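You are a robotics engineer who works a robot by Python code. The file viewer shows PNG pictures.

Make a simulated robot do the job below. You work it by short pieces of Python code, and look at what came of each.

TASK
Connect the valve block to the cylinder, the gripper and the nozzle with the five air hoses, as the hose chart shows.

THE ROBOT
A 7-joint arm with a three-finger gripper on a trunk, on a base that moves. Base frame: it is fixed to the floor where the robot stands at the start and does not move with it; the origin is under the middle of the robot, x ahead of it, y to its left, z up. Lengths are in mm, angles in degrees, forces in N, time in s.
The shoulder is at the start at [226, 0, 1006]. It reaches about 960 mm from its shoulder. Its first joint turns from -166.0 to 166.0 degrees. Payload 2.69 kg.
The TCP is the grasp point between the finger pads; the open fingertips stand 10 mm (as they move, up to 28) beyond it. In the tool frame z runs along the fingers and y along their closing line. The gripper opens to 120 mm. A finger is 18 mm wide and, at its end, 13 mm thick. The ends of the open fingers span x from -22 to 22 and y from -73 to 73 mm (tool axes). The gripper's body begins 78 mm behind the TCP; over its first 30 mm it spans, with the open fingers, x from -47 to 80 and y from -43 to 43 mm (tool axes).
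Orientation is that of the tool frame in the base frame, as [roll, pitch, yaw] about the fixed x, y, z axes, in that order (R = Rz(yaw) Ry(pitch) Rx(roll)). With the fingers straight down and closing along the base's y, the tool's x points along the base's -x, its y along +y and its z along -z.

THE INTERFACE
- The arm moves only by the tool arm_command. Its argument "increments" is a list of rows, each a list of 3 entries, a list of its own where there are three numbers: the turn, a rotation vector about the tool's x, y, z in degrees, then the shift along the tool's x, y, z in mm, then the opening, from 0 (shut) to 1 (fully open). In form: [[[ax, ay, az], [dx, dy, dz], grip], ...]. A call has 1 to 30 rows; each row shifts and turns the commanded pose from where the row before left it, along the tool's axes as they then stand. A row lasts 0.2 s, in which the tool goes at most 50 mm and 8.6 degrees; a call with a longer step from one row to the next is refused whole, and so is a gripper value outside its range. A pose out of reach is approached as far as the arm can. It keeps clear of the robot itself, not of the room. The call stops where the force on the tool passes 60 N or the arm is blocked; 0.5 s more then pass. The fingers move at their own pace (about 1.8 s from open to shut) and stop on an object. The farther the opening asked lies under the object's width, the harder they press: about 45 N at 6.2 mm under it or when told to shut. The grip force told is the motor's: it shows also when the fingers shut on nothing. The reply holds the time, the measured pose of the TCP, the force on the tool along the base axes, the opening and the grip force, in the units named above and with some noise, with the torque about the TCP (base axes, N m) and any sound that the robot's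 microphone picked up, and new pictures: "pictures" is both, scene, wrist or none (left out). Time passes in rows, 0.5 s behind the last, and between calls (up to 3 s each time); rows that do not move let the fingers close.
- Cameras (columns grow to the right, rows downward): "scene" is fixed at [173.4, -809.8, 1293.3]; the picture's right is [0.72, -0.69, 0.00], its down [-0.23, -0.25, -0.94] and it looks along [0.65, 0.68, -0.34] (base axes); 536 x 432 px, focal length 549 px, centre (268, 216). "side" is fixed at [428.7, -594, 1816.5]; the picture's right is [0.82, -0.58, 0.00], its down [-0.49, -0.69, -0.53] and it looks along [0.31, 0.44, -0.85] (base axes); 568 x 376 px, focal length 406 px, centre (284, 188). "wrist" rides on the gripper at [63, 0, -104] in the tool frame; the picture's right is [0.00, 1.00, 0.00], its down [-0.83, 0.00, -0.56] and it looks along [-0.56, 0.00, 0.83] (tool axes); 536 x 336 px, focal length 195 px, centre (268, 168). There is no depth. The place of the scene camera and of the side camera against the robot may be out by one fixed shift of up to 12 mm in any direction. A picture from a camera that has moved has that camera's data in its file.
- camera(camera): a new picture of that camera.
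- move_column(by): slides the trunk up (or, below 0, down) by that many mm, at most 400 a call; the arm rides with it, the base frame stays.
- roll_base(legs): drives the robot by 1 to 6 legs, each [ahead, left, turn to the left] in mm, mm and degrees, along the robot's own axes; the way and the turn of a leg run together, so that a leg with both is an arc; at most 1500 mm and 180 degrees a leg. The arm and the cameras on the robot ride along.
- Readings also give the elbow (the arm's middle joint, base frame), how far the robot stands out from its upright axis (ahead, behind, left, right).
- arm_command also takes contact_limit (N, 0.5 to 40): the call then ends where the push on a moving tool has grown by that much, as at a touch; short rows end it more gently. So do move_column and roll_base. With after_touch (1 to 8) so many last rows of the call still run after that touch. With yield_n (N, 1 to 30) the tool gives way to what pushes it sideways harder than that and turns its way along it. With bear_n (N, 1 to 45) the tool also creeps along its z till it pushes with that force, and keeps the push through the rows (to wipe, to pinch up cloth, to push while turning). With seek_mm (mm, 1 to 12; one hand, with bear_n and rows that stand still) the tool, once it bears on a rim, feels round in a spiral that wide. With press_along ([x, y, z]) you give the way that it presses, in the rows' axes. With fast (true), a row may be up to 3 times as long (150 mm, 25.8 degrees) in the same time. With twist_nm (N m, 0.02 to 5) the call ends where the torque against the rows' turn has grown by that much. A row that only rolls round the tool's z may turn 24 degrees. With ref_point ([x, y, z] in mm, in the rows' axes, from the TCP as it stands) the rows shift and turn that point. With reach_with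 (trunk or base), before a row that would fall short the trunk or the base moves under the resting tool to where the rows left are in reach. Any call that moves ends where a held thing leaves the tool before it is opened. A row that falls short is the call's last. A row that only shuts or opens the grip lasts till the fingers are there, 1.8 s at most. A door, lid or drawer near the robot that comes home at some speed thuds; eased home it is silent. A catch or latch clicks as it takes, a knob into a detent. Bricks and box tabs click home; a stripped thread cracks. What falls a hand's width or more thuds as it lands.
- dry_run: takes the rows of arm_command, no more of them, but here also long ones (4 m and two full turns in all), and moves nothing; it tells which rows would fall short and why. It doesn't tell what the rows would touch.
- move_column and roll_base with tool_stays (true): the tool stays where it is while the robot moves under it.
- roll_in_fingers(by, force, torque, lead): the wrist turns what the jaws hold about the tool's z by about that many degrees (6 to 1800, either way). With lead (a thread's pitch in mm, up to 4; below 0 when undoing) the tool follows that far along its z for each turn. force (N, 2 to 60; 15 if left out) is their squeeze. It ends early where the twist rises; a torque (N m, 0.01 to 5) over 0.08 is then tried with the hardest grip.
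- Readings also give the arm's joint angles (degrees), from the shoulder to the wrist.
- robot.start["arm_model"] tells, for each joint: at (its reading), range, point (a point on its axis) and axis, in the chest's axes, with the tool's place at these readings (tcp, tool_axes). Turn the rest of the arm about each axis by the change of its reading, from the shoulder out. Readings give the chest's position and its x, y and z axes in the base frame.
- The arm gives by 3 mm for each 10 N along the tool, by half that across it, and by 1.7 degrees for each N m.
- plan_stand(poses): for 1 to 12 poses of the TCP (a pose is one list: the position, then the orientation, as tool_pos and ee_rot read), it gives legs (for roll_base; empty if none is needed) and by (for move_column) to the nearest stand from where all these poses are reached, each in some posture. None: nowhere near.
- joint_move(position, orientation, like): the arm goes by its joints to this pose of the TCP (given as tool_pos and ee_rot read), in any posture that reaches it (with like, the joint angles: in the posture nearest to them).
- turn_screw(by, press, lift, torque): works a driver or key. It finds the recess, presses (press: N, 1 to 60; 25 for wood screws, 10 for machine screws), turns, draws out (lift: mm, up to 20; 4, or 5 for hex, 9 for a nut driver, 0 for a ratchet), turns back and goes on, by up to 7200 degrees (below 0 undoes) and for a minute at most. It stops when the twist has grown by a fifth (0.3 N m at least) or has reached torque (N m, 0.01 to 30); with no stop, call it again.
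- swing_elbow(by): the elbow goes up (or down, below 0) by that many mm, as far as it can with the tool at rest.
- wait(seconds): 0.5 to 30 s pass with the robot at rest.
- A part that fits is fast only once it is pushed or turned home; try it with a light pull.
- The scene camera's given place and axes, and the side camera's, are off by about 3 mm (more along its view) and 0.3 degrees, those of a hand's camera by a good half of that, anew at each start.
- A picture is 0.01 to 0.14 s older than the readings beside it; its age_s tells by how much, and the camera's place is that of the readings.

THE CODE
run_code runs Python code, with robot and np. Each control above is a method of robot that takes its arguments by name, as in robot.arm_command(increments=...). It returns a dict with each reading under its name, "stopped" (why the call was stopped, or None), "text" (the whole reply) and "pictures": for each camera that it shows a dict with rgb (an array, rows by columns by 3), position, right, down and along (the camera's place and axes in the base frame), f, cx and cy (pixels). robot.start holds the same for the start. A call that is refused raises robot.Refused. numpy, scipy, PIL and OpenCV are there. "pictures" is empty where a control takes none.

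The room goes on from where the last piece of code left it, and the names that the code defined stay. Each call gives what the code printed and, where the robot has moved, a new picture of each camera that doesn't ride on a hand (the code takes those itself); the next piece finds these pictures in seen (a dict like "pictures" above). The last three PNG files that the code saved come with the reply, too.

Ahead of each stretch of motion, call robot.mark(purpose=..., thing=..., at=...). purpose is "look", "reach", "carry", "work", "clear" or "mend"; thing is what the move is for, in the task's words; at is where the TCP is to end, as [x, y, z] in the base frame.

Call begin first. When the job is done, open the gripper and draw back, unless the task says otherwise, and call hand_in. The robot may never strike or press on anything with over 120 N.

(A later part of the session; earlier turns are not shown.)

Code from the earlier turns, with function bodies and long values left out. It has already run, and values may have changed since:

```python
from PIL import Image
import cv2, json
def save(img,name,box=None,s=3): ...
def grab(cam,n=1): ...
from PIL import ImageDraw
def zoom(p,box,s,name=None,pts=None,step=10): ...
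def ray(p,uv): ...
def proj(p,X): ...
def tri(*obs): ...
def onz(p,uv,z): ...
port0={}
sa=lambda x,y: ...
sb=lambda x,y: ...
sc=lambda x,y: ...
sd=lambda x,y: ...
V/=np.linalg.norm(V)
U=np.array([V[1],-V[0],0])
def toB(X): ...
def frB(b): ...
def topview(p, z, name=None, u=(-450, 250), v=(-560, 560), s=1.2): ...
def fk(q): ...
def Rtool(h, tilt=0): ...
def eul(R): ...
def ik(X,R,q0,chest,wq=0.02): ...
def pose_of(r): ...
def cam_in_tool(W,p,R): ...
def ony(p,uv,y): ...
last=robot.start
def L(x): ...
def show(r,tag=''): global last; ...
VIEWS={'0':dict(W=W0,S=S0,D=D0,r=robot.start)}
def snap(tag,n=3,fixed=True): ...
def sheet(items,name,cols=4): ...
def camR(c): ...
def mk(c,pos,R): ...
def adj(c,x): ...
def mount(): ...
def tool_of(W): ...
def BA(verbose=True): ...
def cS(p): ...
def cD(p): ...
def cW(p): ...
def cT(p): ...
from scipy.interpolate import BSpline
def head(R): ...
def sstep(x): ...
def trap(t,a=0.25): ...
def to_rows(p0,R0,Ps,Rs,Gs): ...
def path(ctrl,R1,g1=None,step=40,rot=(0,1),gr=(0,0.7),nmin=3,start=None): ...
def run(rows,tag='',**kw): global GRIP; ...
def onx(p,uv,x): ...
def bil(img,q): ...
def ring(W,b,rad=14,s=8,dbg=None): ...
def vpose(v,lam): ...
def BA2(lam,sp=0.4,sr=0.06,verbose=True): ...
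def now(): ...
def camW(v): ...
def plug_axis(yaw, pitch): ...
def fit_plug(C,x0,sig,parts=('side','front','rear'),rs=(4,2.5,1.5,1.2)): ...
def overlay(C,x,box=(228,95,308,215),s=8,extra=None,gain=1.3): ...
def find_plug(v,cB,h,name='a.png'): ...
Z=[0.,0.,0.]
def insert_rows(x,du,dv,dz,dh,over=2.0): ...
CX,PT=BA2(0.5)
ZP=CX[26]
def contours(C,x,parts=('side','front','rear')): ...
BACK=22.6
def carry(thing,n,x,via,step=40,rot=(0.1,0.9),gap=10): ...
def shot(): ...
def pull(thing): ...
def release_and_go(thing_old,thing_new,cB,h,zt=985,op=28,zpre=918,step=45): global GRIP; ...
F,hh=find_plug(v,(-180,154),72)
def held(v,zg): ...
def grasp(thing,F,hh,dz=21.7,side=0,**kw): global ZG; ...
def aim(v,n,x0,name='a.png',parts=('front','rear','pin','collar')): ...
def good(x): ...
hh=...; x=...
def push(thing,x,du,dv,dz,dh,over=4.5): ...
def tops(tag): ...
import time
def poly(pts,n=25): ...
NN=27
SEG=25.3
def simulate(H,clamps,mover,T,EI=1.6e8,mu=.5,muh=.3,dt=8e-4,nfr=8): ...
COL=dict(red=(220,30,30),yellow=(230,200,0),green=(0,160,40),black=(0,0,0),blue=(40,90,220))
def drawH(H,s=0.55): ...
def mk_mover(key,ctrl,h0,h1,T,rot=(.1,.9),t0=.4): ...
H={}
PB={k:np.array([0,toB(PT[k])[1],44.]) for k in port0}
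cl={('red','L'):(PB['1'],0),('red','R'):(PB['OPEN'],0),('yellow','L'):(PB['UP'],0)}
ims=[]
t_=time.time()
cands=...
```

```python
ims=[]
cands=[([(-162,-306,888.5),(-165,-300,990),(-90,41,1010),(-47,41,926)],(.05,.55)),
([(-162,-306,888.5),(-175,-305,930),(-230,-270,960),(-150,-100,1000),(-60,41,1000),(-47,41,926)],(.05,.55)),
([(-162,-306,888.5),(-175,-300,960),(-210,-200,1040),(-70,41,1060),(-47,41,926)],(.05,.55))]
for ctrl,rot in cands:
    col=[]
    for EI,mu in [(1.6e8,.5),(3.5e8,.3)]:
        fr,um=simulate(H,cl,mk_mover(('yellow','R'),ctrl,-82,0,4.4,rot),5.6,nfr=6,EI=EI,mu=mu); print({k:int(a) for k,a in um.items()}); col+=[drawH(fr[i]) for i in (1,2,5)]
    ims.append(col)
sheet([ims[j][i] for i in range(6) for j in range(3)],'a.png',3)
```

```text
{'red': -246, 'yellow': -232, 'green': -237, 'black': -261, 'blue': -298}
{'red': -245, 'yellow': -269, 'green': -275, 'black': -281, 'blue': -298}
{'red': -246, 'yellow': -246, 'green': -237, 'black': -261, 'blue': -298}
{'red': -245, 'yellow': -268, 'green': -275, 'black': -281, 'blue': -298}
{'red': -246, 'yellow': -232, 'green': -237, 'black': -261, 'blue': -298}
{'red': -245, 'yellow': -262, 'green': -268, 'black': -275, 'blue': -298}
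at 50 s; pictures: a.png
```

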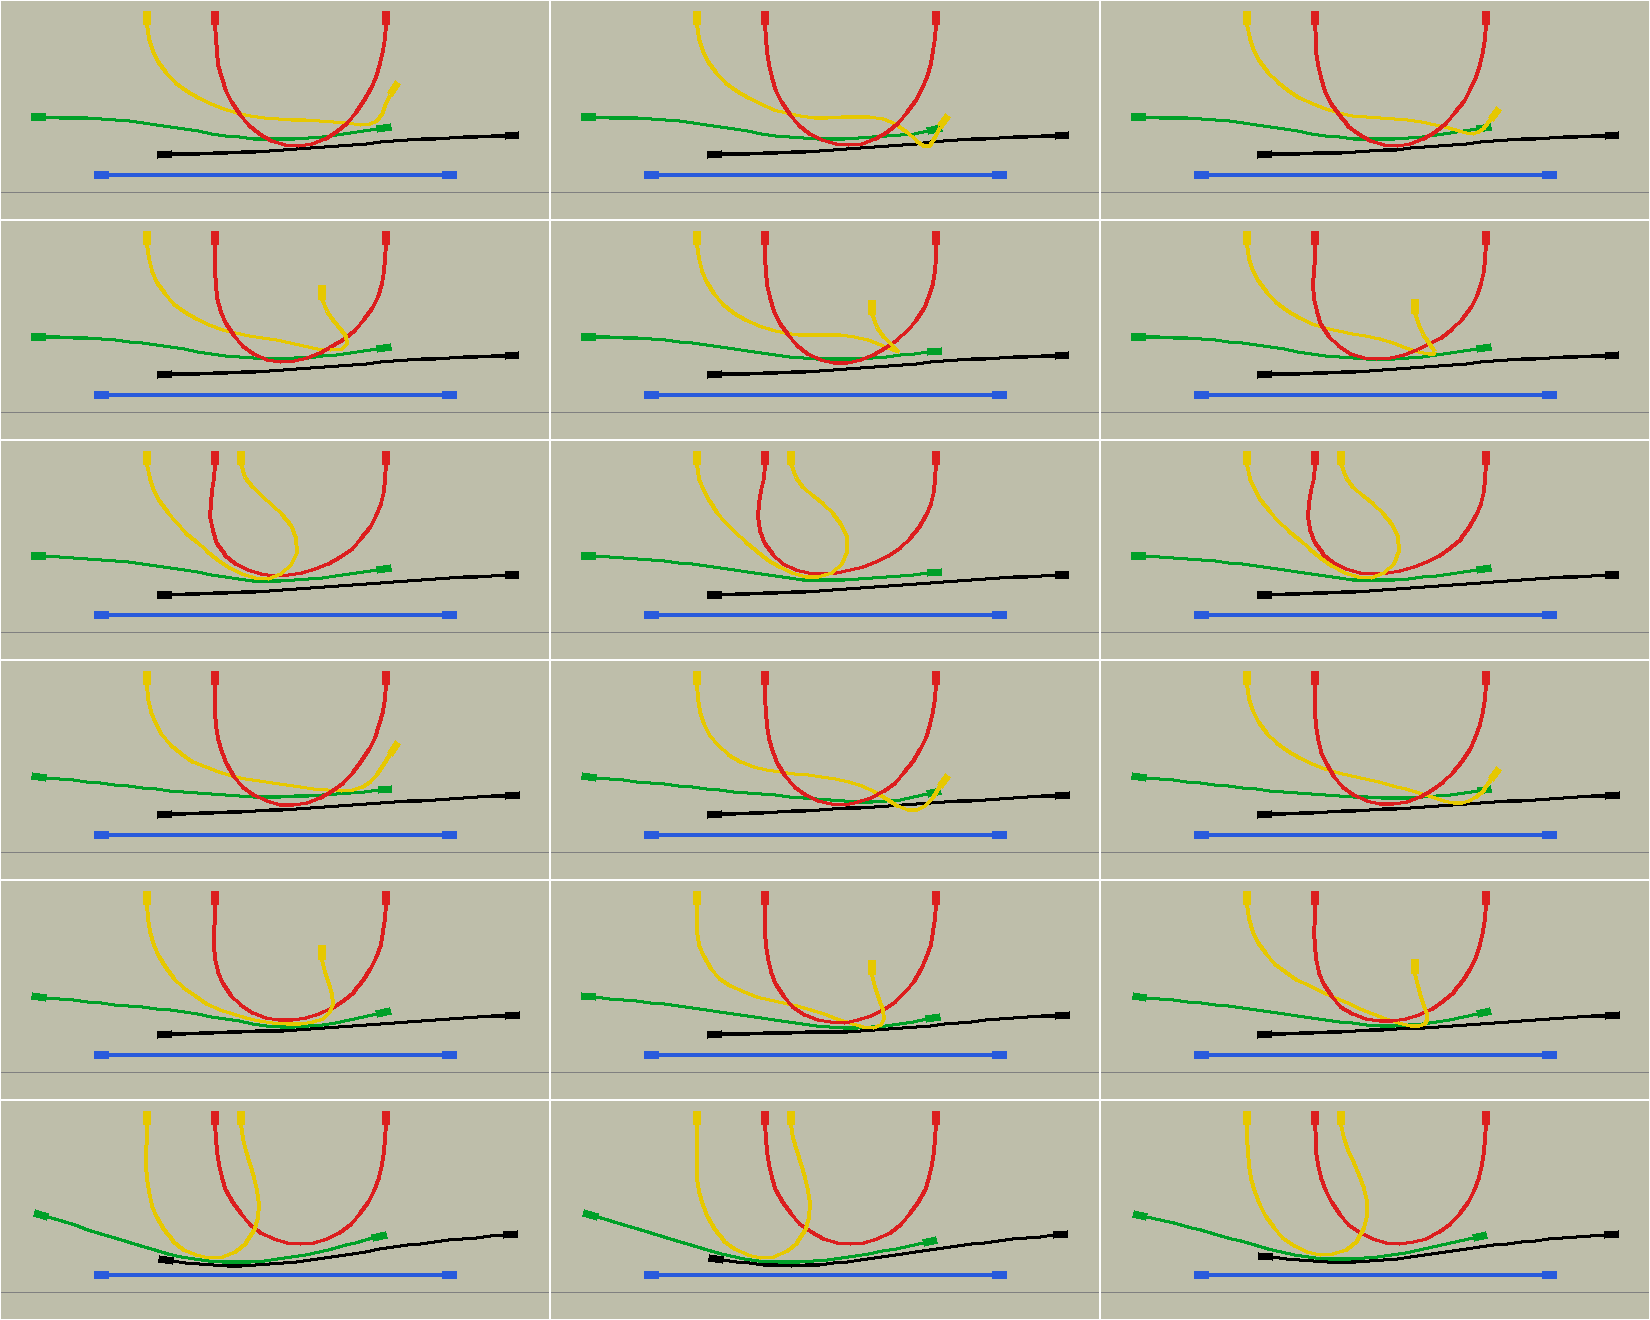

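```python
def look(tag,cB,h):
    v=snap(tag); zoom(v['W'],(0,0,536,336),2,'b.png',step=20)
    F,hh=find_plug(v,cB,h); print('tcp',toB(now()[0])); return v,F,hh
release_and_go('yellow hose plug in CYLINDER UP','yellow hose, right plug',(-160,-315),-82)
v,F,hh=look('15',(-161,-315),-82)
```

```text
18 every row is in reach
open t 51.5 B [-22.52 213.74 926.  ] h 0.9 z-axis [-0.  0.] F(uvz) [-0.16  0.16  0.1 ] open 27.8 gf 0.1 q [ -49.  102.   80.   76.  -99. -102.  -11.]   ['mean force: [-0.1, -0.03, -0.02]', "joints allow a turn about the tool's z of: [180.0, -170.0]"]
   cam-pose [-21.99 213.23 925.95] h 0.93 [0.04 0.01]
pre t 55.4 B [-163.13 -304.31  917.5 ] h -82.1 z-axis [0.2  0.03] F(uvz) [ 0.04 -0.41  0.6 ] open 27.8 gf 0.1 q [  -7.  104.   77.  111. -108.  -97.   -6.]   ["joints allow a turn about the tool's z of: [180.0, -170.0]"]
   cam-pose [-163.23 -305.01  917.18] h -82.04 [ 0.13 -0.01]
plug in tool [-25.48   1.97  50.83   1.87   0.  ] rms 0.38 front B [-157.64 -329.98  866.36] heading -80.17
tcp [-163.23 -305.01  917.18]
at 55 s; pictures: scene, side, b.png, a.png
```

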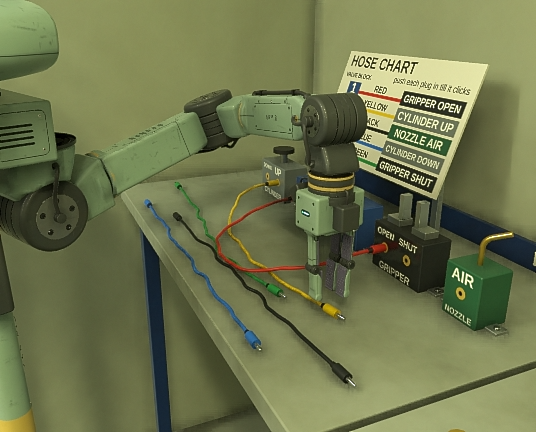

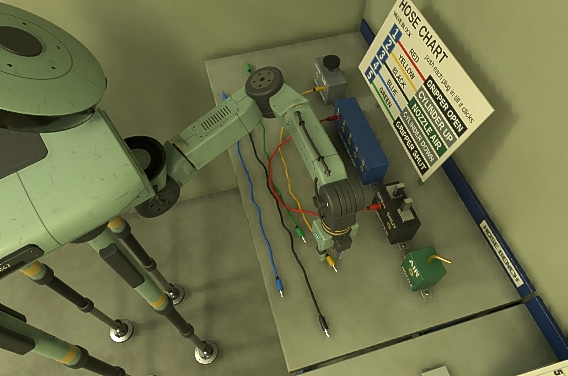

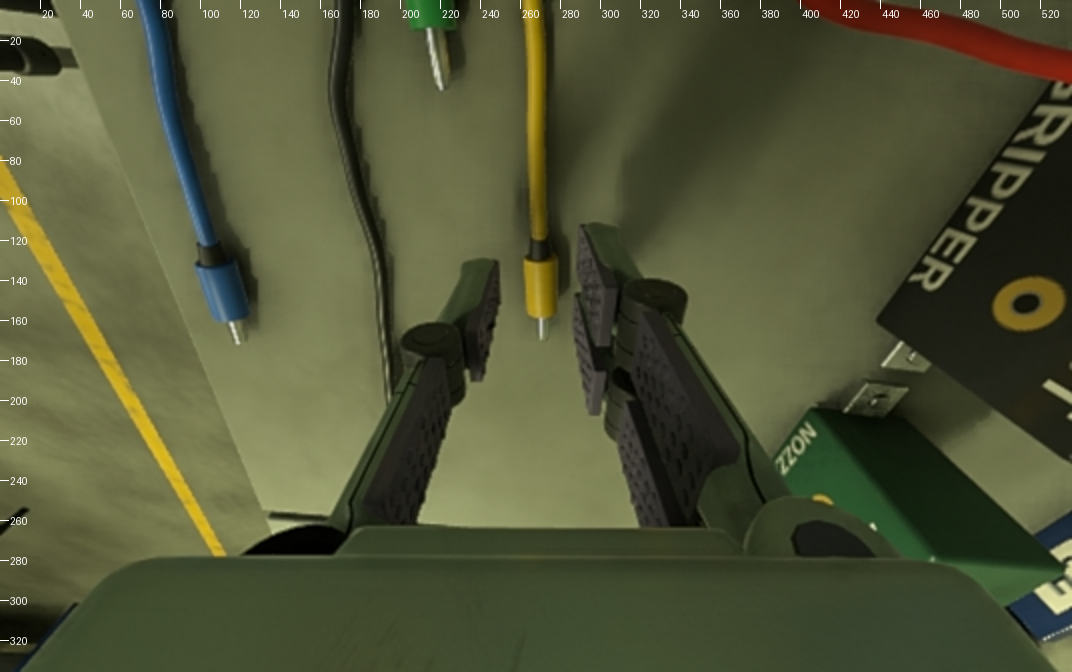

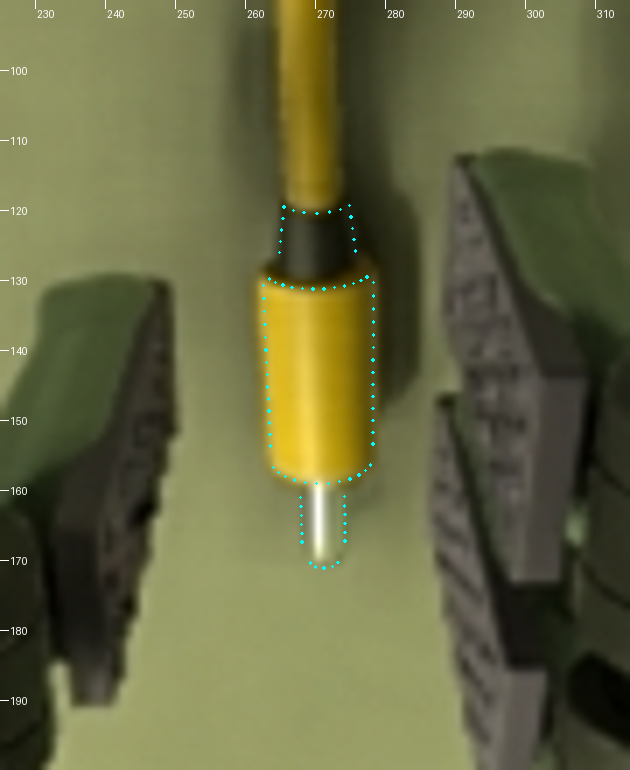

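```python
BACK=23.0
def held(v,zg):
    C=cT(v['W']); x,e=fit_plug(C,[-BACK,-.6,zg,-1.0,0],np.array([3,.15,.02,.4,.02]),('front','rear','collar','pin'),rs=(3,2,1.2)); print('held',x,e)
    overlay(C,x,(233,115,303,215),7).save('g.png'); return x
def aim(v,n,x0,name='a.png',parts=('front','rear','pin','collar')):
    p,R=vpose(v,0.5); C=cT(v['W'])
    x,e=fit_plug(C,x0,np.array([1.5,.5,.02,1.5,.02]),parts,rs=(2,1.2,1.0))
    a=plug_axis(x[3],x[4]); tip=toB(p+R@(x[:3]+16*a)); aw=R@a; hh=np.degrees(np.arctan2(aw@V,aw@U))
    uv,B,rr=ring(camW(v),toB(PT[n]))
    an=np.radians(np.arange(0,360,15)); ex=proj(camW(v),frB(B+9*np.stack([0*an,np.cos(an),np.sin(an)],1)))
    overlay(C,x,(233,115,303,215),9,ex).save(name)
    print('plug in tool',x,'rms %.2f'%e,'heading %.2f'%hh,'\ntip',tip,'port seen',B,'r %.2f'%rr,'port map',toB(PT[n]),'diff',B-tip)
    return x,tip,B,hh
x=grasp('yellow hose, right plug',F,hh)
if good(x):
    carry('yellow hose, right plug, to valve port 2','2',x,[(-165,-300,990),(-90,41,1010),(-58,41,945)],step=34,rot=(.05,.6))
    v=snap('16'); x,tip,B,hh=aim(v,'2',x); zoom(v['W'],(0,0,536,336),2,'b.png',step=20)
```

```text
grasp t 58.1 B [-162.59 -307.09  889.6 ] h -80.1 z-axis [0.08 0.12] F(uvz) [ 0.54 -0.02  0.2 ] open 14.0 gf 25.9 q [  -7.  102.   80.  112. -105.  -94.   -8.]   ['mean force: [-0.11, 0.14, -0.03]', "joints allow a turn about the tool's z of: [180.0, -170.0]"]
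   cam-pose [-162.24 -307.3   889.38] h -80.10 [0.12 0.09]
z at grasp 888.9380037731843
held [-22.79  -0.35  22.58  -2.76   0.  ] 0.6020575184838428
22 every row is in reach
carry t 62.8 B [-46.44  41.15 925.3 ] h 2.4 z-axis [-0.1 -0.1] F(uvz) [ 0.14 -0.69 -0.1 ] open 14.0 gf 25.4 q [ -44.  105.   80.   97. -106.  -98.  -39.]   ["joints allow a turn about the tool's z of: [210.0, -140.0]"]
   cam-pose [-46.72  40.04 926.18] h 2.48 [-0.11 -0.1 ]
plug in tool [-22.5   -1.05  22.58  -1.98  -0.  ] rms 0.45 heading 0.50 
tip [ -8.24  40.06 903.53] port seen [  0.79  41.99 904.45] r 9.00 port map [  0.79  41.34 903.87] diff [9.02 1.93 0.92]
at 63 s; pictures: scene, side, g.png, a.png, b.png
```

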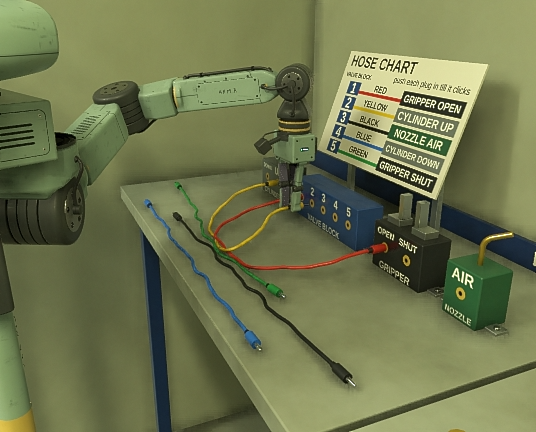

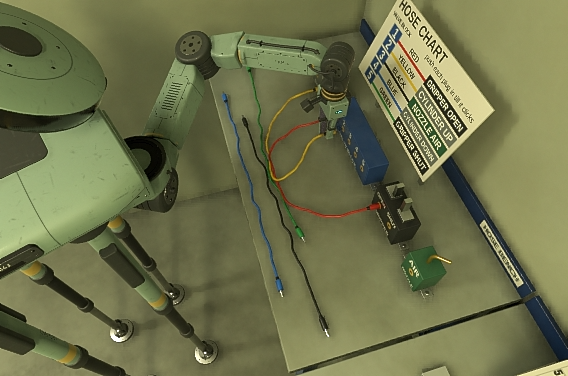

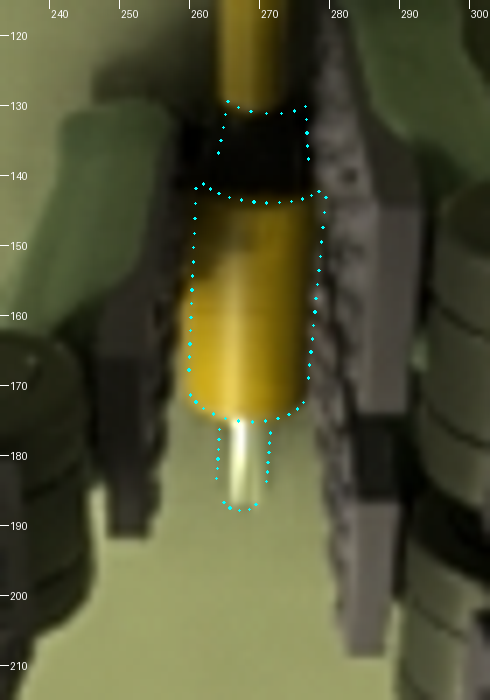

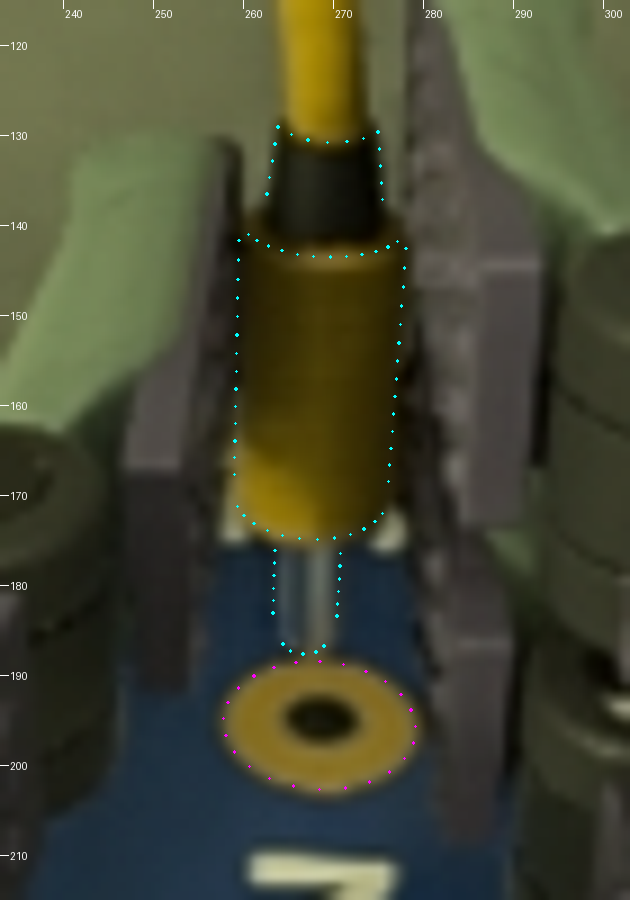

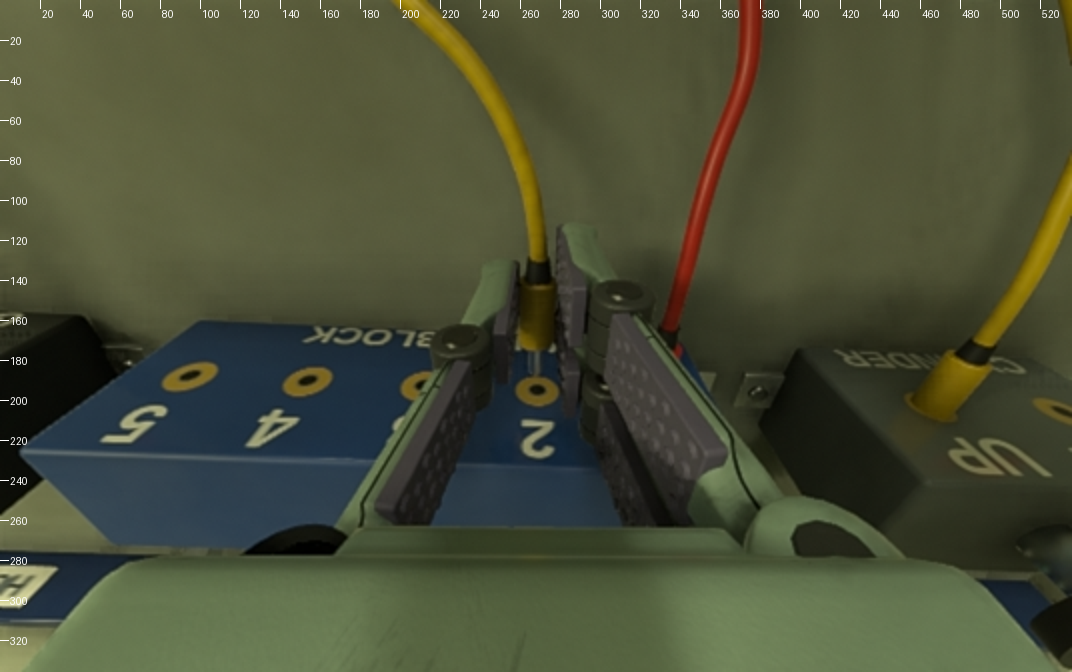

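```python
def held(v,zg):
    C=cT(v['W']); x,e=fit_plug(C,[-BACK,-.8,zg,-1.0,0],np.array([3,.02,.02,.03,.02]),('front','rear','collar'),rs=(3,2,1.2)); print('held',x,e)
    overlay(C,x,(233,115,303,215),6).save('g.png'); return x
ok=push('yellow hose plug into valve port 2',x,9,1.6,0.8,-1.5,over=4.3)
v=tops('17')
```

```text
insert t 65.2 B [-21.47  42.12 926.8 ] h 1.0 z-axis [-0.6  -0.21] F(uvz) [-13.96  -4.02   1.3 ] open 14.0 gf 26.3 q [ -40.  104.   81.   91. -105.  -99.  -35.]   ["joints allow a turn about the tool's z of: [200.0, -140.0]", 'heard: snap']
   cam-pose [-21.81  42.07 926.97] h 1.10 [-0.6  -0.22]
pull t 65.9 B [-21.75  42.02 926.4 ] h 1.1 z-axis [ 0.1 -0.2] F(uvz) [ 3.18 -1.54  2.2 ] open 14.0 gf 25.1 q [ -41.  104.   80.   92. -105.  -99.  -35.]   ["joints allow a turn about the tool's z of: [200.0, -140.0]"]
   cam-pose [-22.05  41.49 926.1 ] h 1.17 [ 0.1  -0.17]
at 66 s; pictures: scene, side, a.png, b.png, c.png
```

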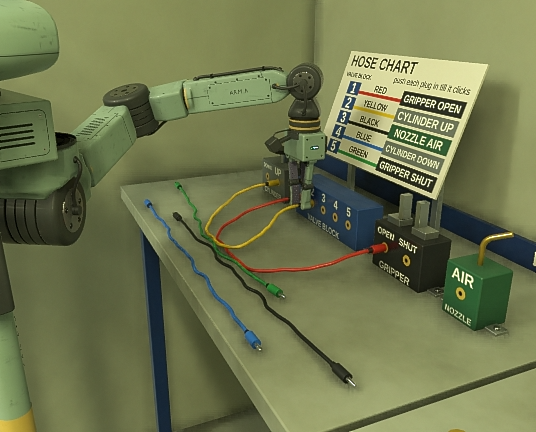

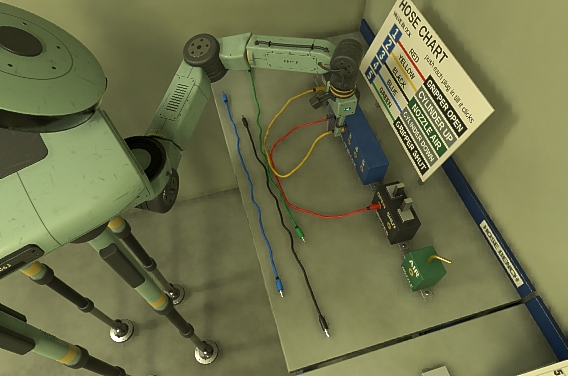

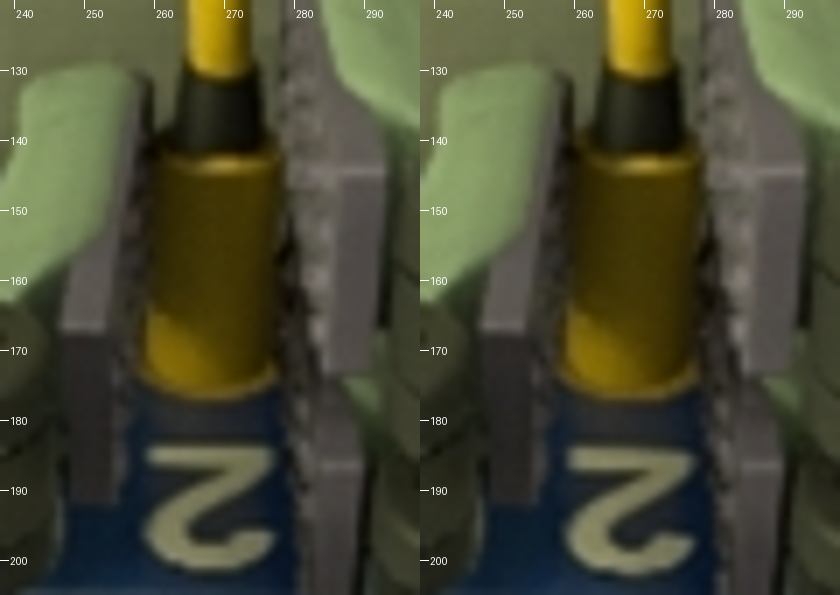

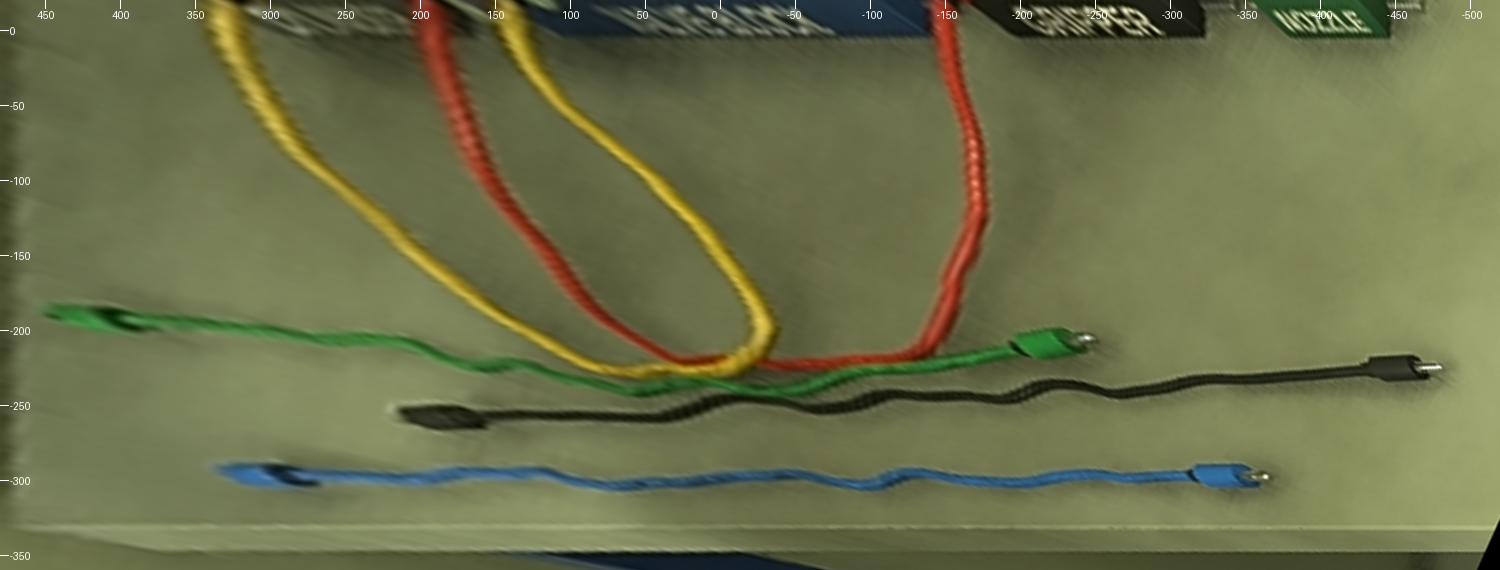

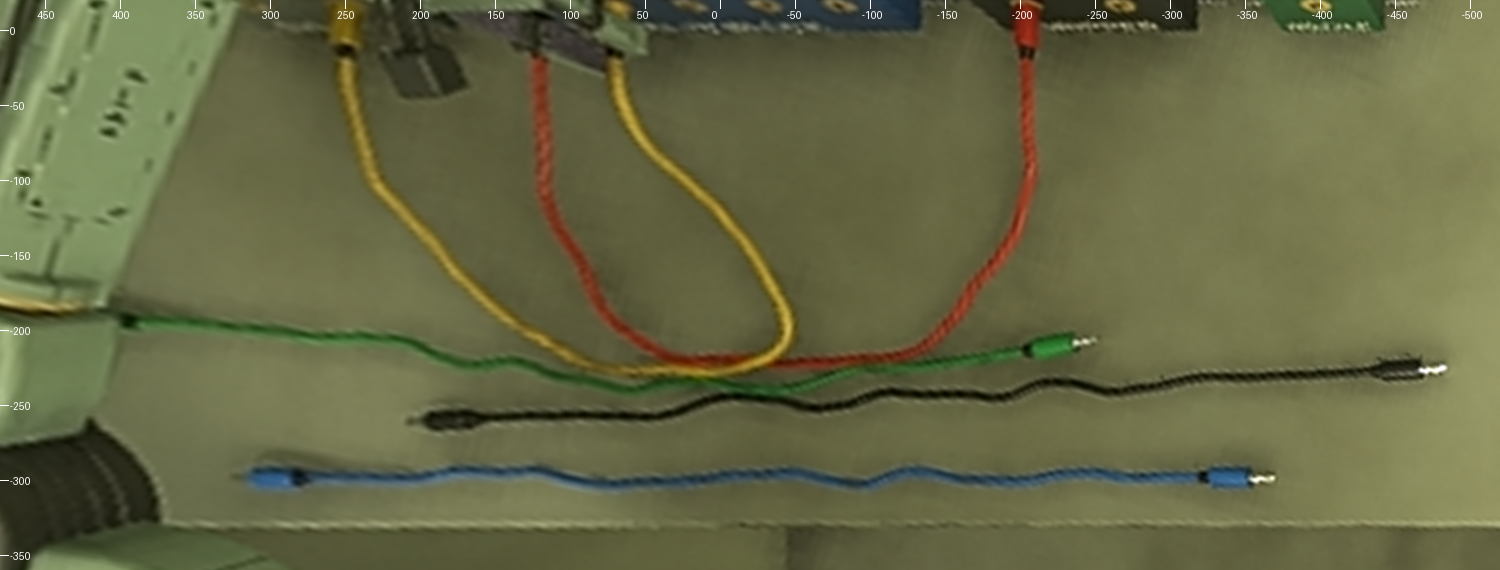

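```python
release_and_go('yellow hose plug in valve port 2','green hose, right plug',(-209,-220),-80,op=22)
v,F,hh=look('18',(-211,-221),-80)
topview(camW(v),ZP-3,'c.png',(-270,-170),(-270,-150),7)
```

```text
16 every row is in reach
open t 66.8 B [-20.71  42.39 925.5 ] h 1.1 z-axis [ 0.1 -0.2] F(uvz) [-0.34 -0.54  0.9 ] open 27.4 gf 0.0 q [ -41.  104.   80.   92. -105.  -99.  -35.]   ['mean force: [0.43, -0.27, -0.05]', "joints allow a turn about the tool's z of: [200.0, -140.0]"]
   cam-pose [-21.78  41.81 925.61] h 1.17 [ 0.11 -0.18]
pre t 70.4 B [-212.3  -209.73  920.  ] h -79.8 z-axis [-0.43  0.13] F(uvz) [-0.6   0.21 -0.1 ] open 21.5 gf 0.0 q [ -23.  102.   70.  127. -112.  -99.   -8.]   ["joints allow a turn about the tool's z of: [180.0, -170.0]"]
   cam-pose [-212.03 -210.7   919.59] h -79.78 [-0.5   0.11]
plug in tool [-25.63   0.54  53.15  -0.77   0.  ] rms 0.42 front B [-207.4  -235.73  866.35] heading -80.55
tcp [-212.03 -210.7   919.59]
at 70 s; pictures: scene, side, b.png, a.png, c.png
```

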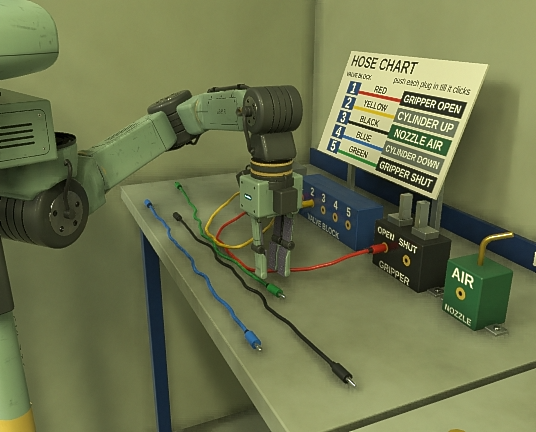

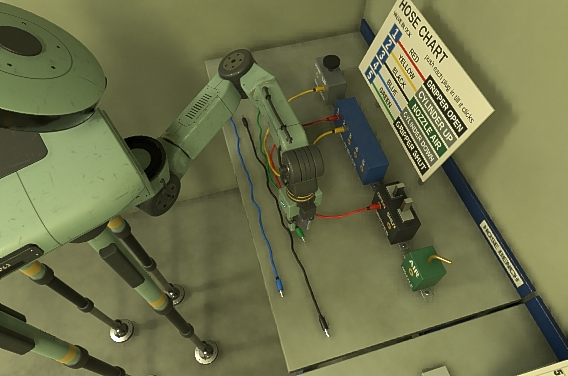

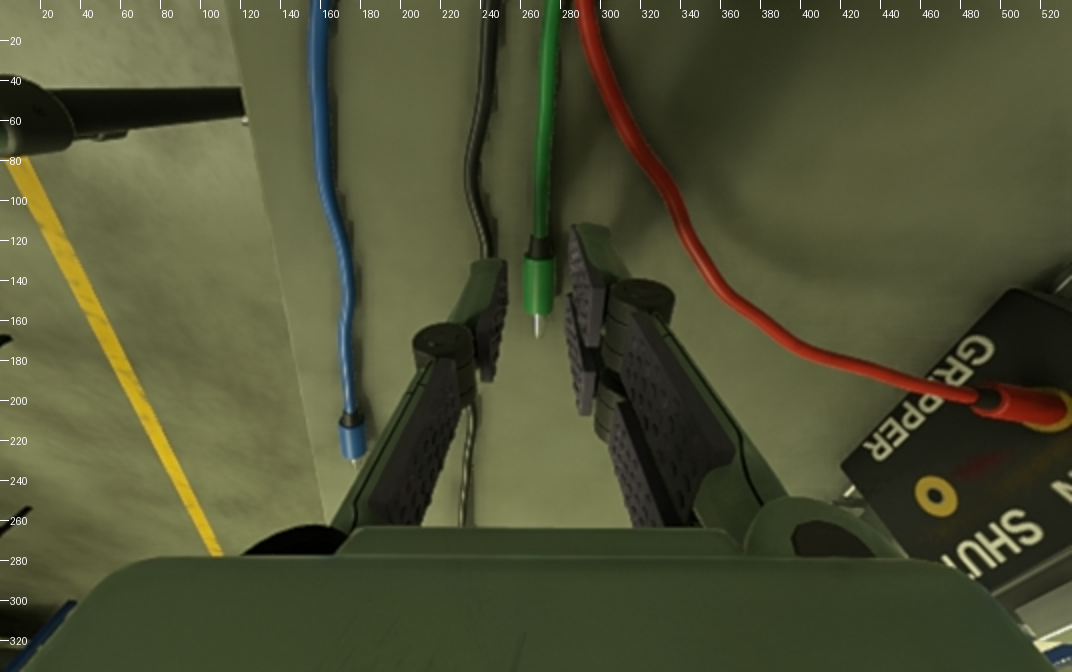

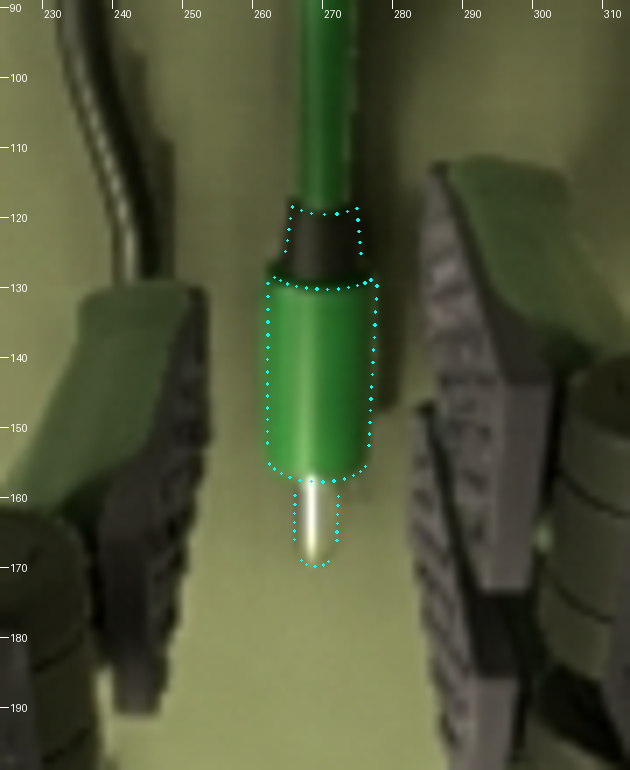

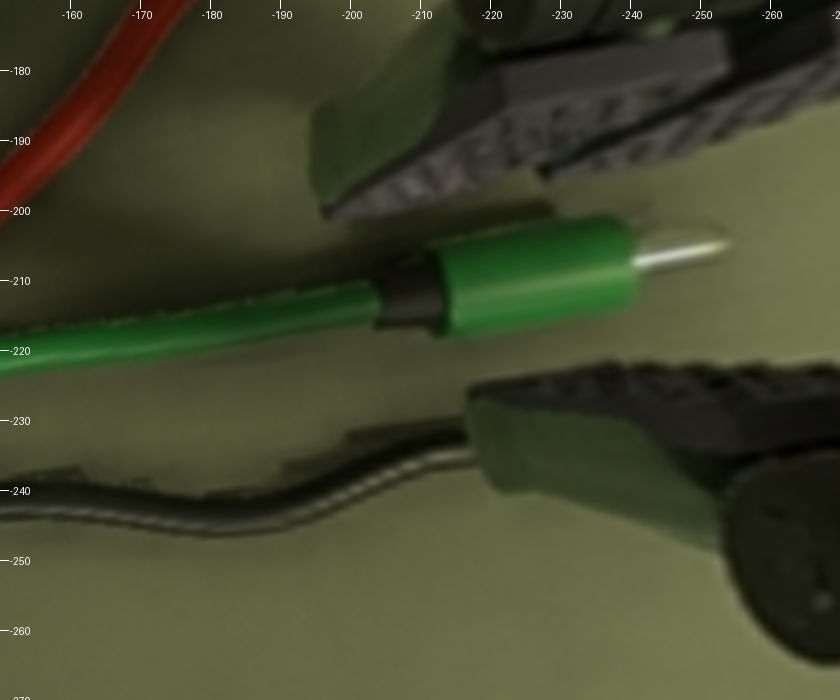

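```python
x=grasp('green hose, right plug',F,hh,side=2.0)
if good(x):
    carry('green hose, right plug, to GRIPPER SHUT','SHUT',x,[(-208,-220,922),(-170,-282,936),(-90,-282,928)],step=32)
    v=snap('19'); x,tip,B,hh=aim(v,'SHUT',x); zoom(v['W'],(0,0,536,336),2,'b.png',step=20)
```

```text
grasp t 73.0 B [-210.14 -212.89  888.  ] h -80.9 z-axis [ 0.11 -0.08] F(uvz) [ 0.51  0.07 -0.2 ] open 13.9 gf 24.8 q [ -23.   99.   74.  128. -107.  -97.   -8.]   ['mean force: [-0.29, 0.01, 0.05]', "joints allow a turn about the tool's z of: [180.0, -170.0]"]
   cam-pose [-209.57 -213.32  888.06] h -80.81 [ 0.12 -0.08]
z at grasp 888.058077996216
held [-23.92  -0.8   21.7   -1.     0.  ] 0.270796509855935
15 every row is in reach
carry t 76.4 B [ -49.25 -278.91  925.5 ] h 1.0 z-axis [0.1 0. ] F(uvz) [ 0.73  0.04 -1.5 ] open 13.9 gf 24.5 q [  -6.  108.   85.   91. -109.  -95.  -69.]   ["joints allow a turn about the tool's z of: [240.0, -110.0]"]
   cam-pose [ -49.42 -279.45  925.79] h 1.03 [0.04 0.02]
plug in tool [-24.88  -0.94  21.7   -1.53   0.  ] rms 0.48 heading -0.50 
tip [  -8.52 -280.08  904.11] port seen [   0.54 -281.81  904.58] r 9.33 port map [   0.54 -282.01  903.87] diff [ 9.05 -1.73  0.47]
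at 77 s; pictures: scene, side, g.png, a.png, b.png
```

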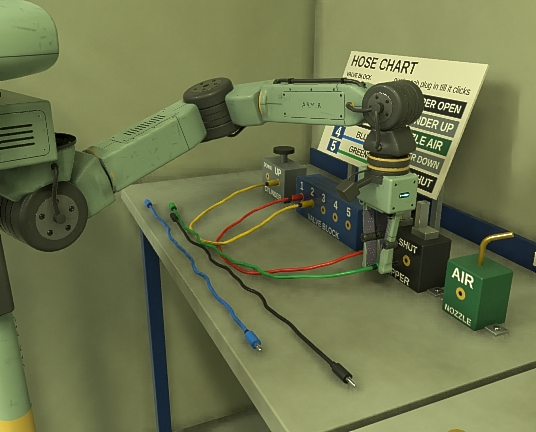

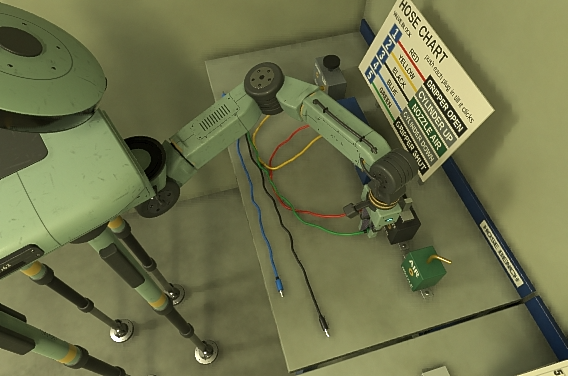

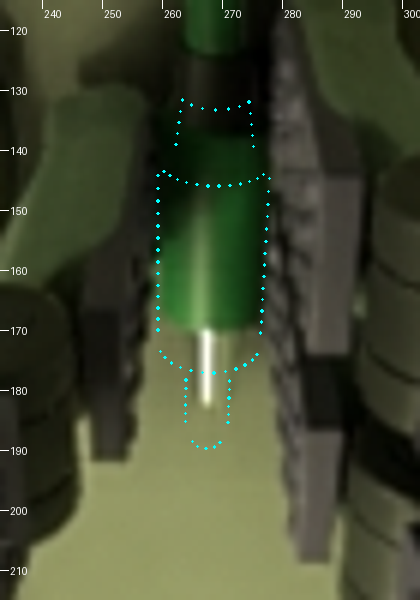

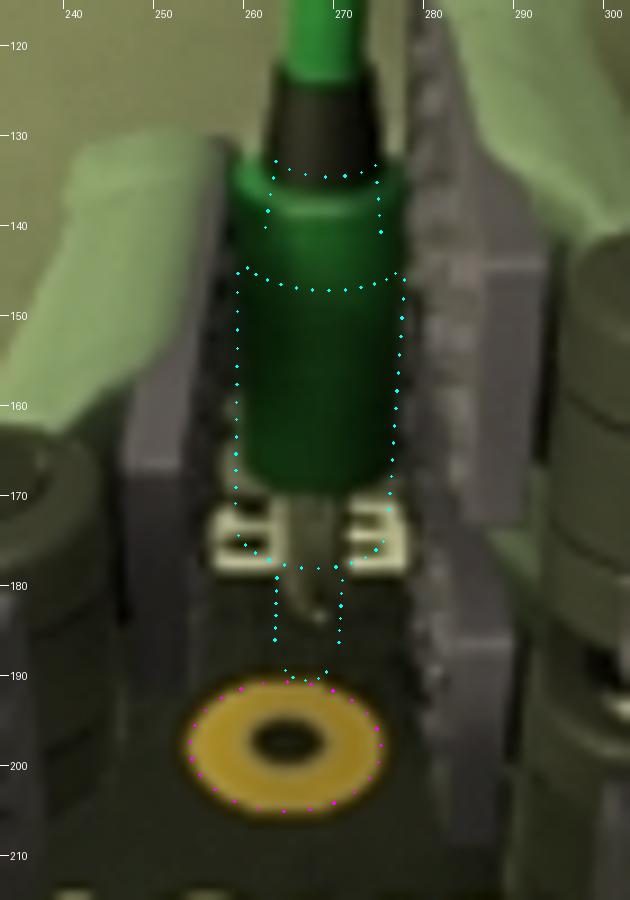

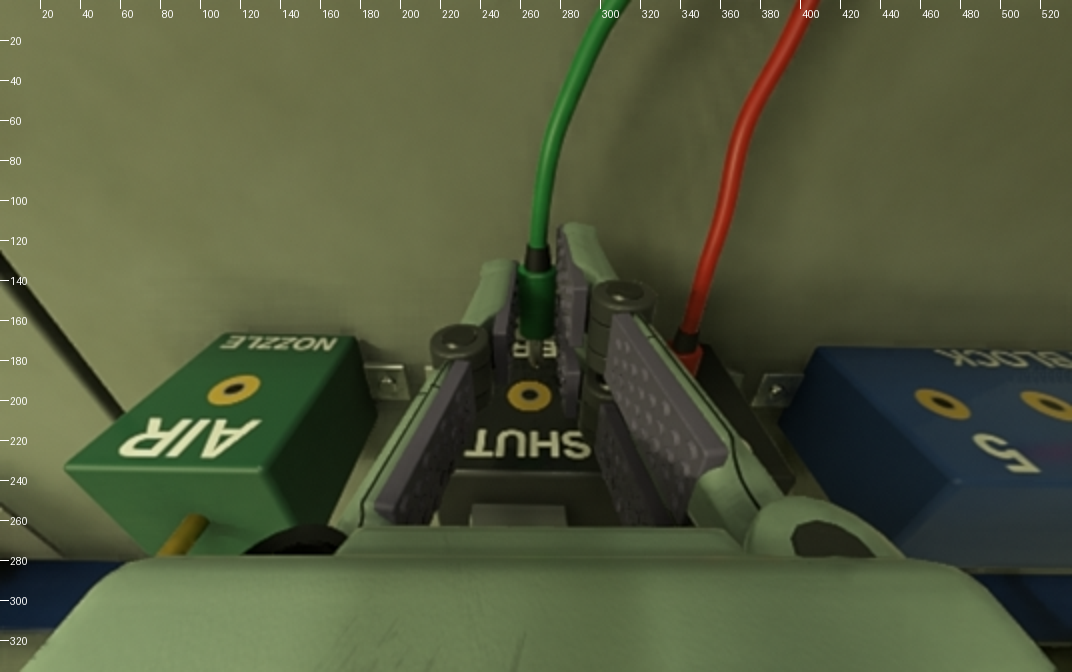

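```python
def scan_x(C,zg):
    img=cv2.GaussianBlur(C['rgb'].astype(np.float32),(0,0),0.5); best=[]
    for x0 in np.arange(-30,-10,0.25):
        x=np.array([x0,-.8,zg,-1,0]); cs=contours(C,x,('front','rear','collar')); Q=np.vstack([cs[0],cs[1],cs[4]])
        g=np.linalg.norm(bil(img,(Q+[0,.7])[None])-bil(img,(Q-[0,.7])[None]),axis=2); best.append((np.sqrt(g).sum(),x0))
    return max(best)[1]
def held(v,zg):
    C=cT(v['W']); x,e=fit_plug(C,[scan_x(C,zg),-.8,zg,-1.0,0],np.array([3,.02,.02,.03,.02]),('front','rear','collar'),rs=(1.5,1.2)); print('held',x,e)
    overlay(C,x,(233,115,303,215),6).save('g.png'); return x
x=held(v,21.7); x,tip,B,hh=aim(v,'SHUT',x)
topview(cS(v['S']),865,'b.png',(-360,20),(-520,480),1.5)
zoom(v['S'],(355,235,425,295),12,'c.png',pts=proj(cS(v['S']),np.array([frB(tip),frB(tip-[16,0,0]),frB(tip-[42,0,0]),frB(tip-[50,0,0])])))
```

```text
held [-17.46  -0.8   21.7   -1.    -0.  ] 0.4326206434538651
plug in tool [-17.48  -0.37  21.7   -0.26  -0.  ] rms 0.34 heading 0.77 
tip [ -15.92 -279.29  904.11] port seen [   0.54 -281.81  904.58] r 9.33 port map [   0.54 -282.01  903.87] diff [16.46 -2.52  0.47]
at 77 s; pictures: a.png, b.png, c.png
```

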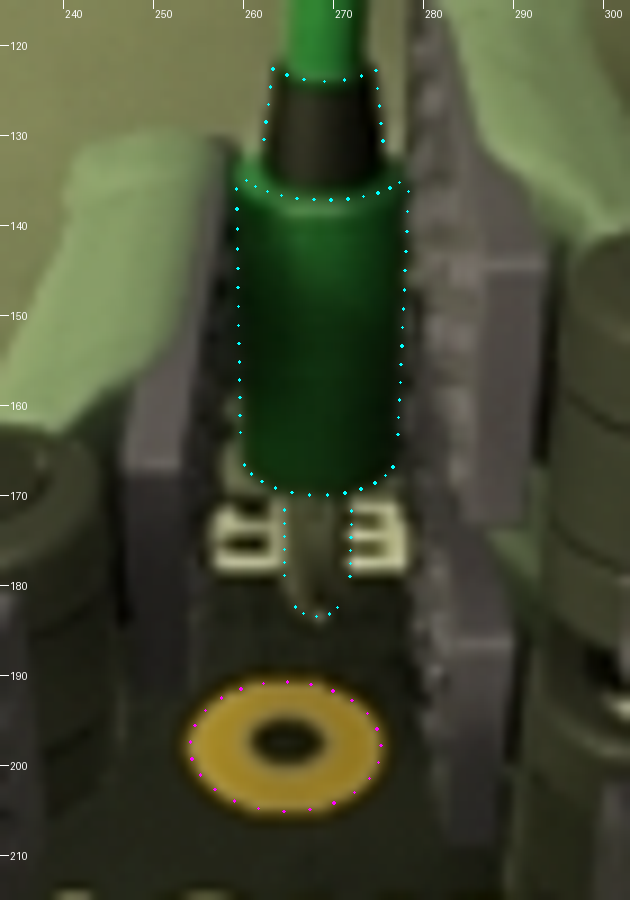

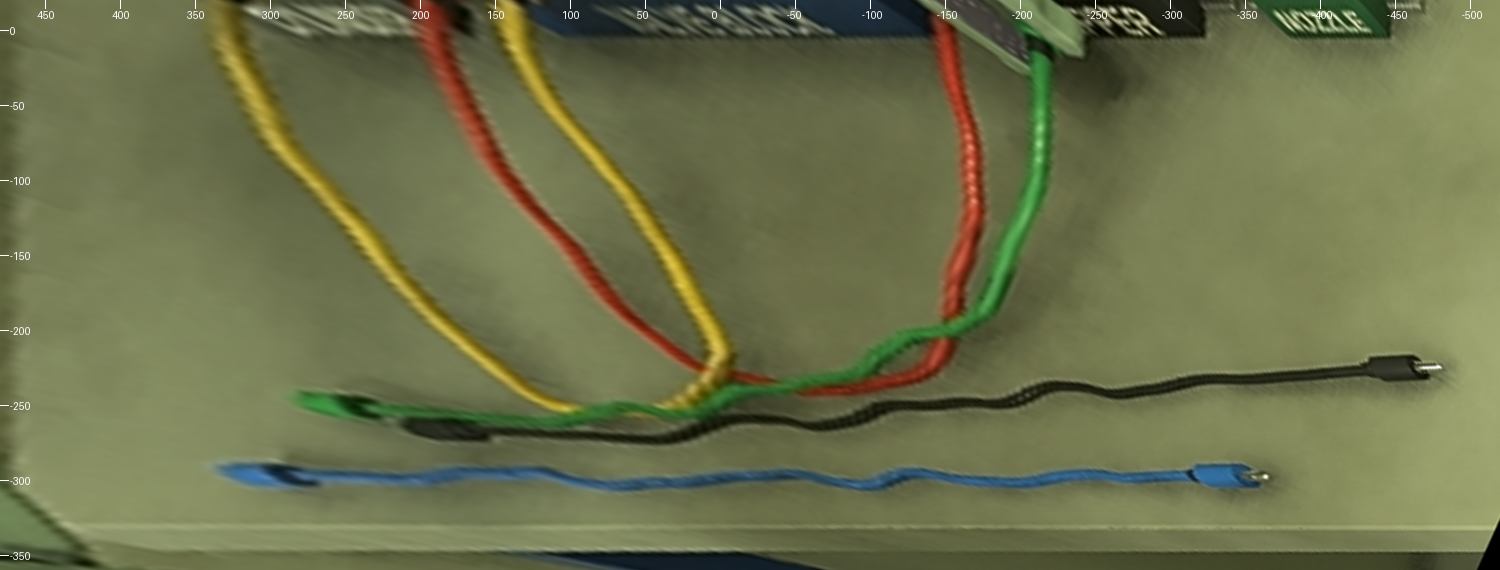

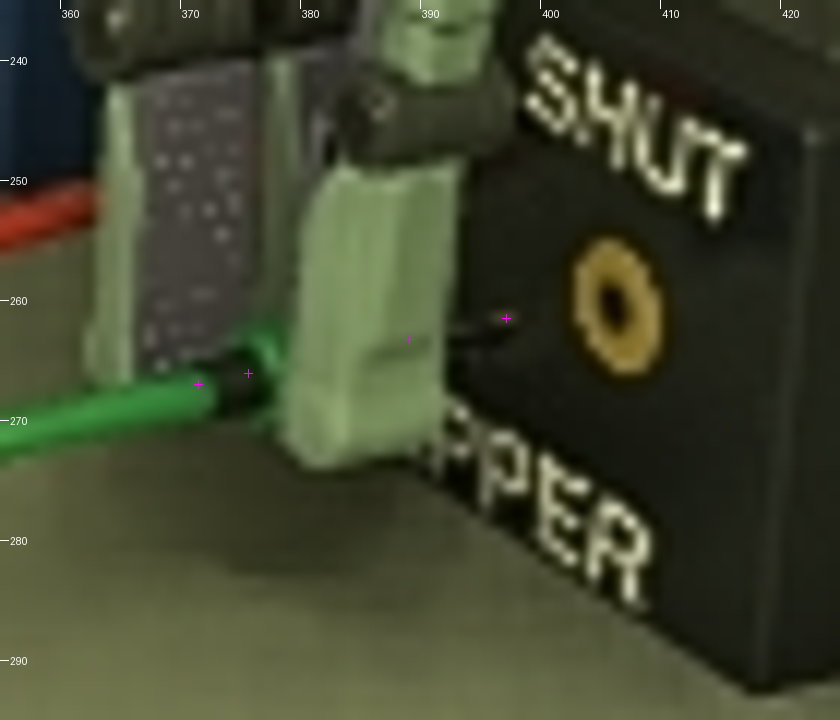

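```python
rows,Ps=insert_rows(x,16.5,-2.5,0.3,-0.6,over=-4.7)
robot.mark(purpose='work',thing='green hose plug into GRIPPER SHUT',at=L(Ps[-1]))
r=run(rows,'insert',contact_limit=10); shot().save('a.png')
```

```text
insert t 78.9 B [ -22.95 -280.23  925.5 ] h 0.4 z-axis [-0.2  0.1] F(uvz) [-5.55  1.03  1.5 ] open 13.9 gf 24.4 q [  -3.  107.   86.   85. -107.  -96.  -65.]   ["joints allow a turn about the tool's z of: [230.0, -110.0]"]
   cam-pose [ -23.05 -280.92  925.96] h 0.41 [-0.19  0.06]
at 79 s; pictures: scene, side, a.png
```

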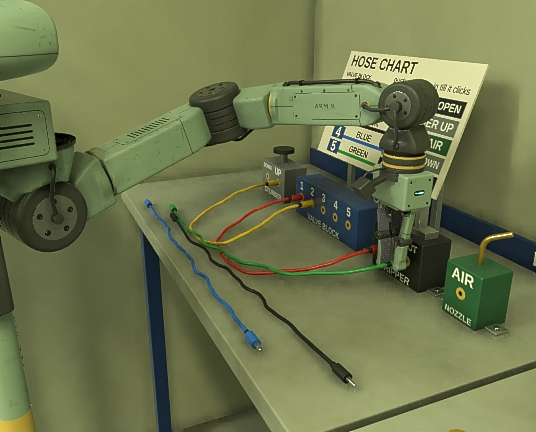

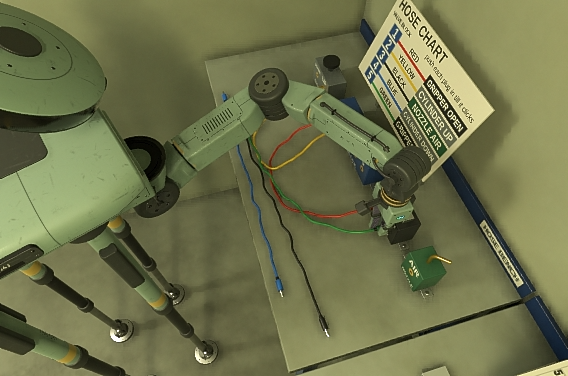

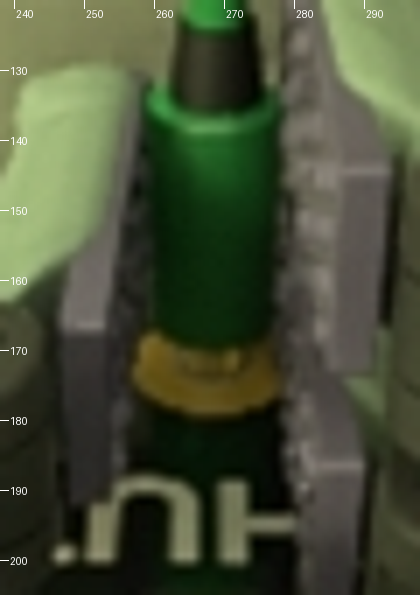

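```python
robot.mark(purpose='mend',thing='green hose plug in GRIPPER SHUT, grip farther back',at=L(now()[0]-5.5*U))
g=17.8/120
r=run([[Z,[1.4,0,0],g],[Z,Z,g],[Z,[2.8,0,0],g],[Z,[2.7,0,0],g],[Z,Z,g],[Z,Z,9/120],[Z,Z,9/120]],'regrip')
v=snap('20'); x=held(v,21.7)
```

```text
regrip t 80.9 B [ -28.56 -281.44  925.  ] h 0.7 z-axis [-0.   0.2] F(uvz) [1.58 2.46 0.4 ] open 13.9 gf 26.8 q [  -3.  107.   85.   86. -107.  -96.  -66.]   ['mean force: [0.61, 0.98, 0.02]', "joints allow a turn about the tool's z of: [240.0, -110.0]"]
   cam-pose [ -28.76 -281.85  925.06] h 0.64 [-0.04  0.19]
held [-22.96  -0.79  21.7   -1.     0.  ] 0.5170053614968904
at 81 s; pictures: scene, side, g.png
```

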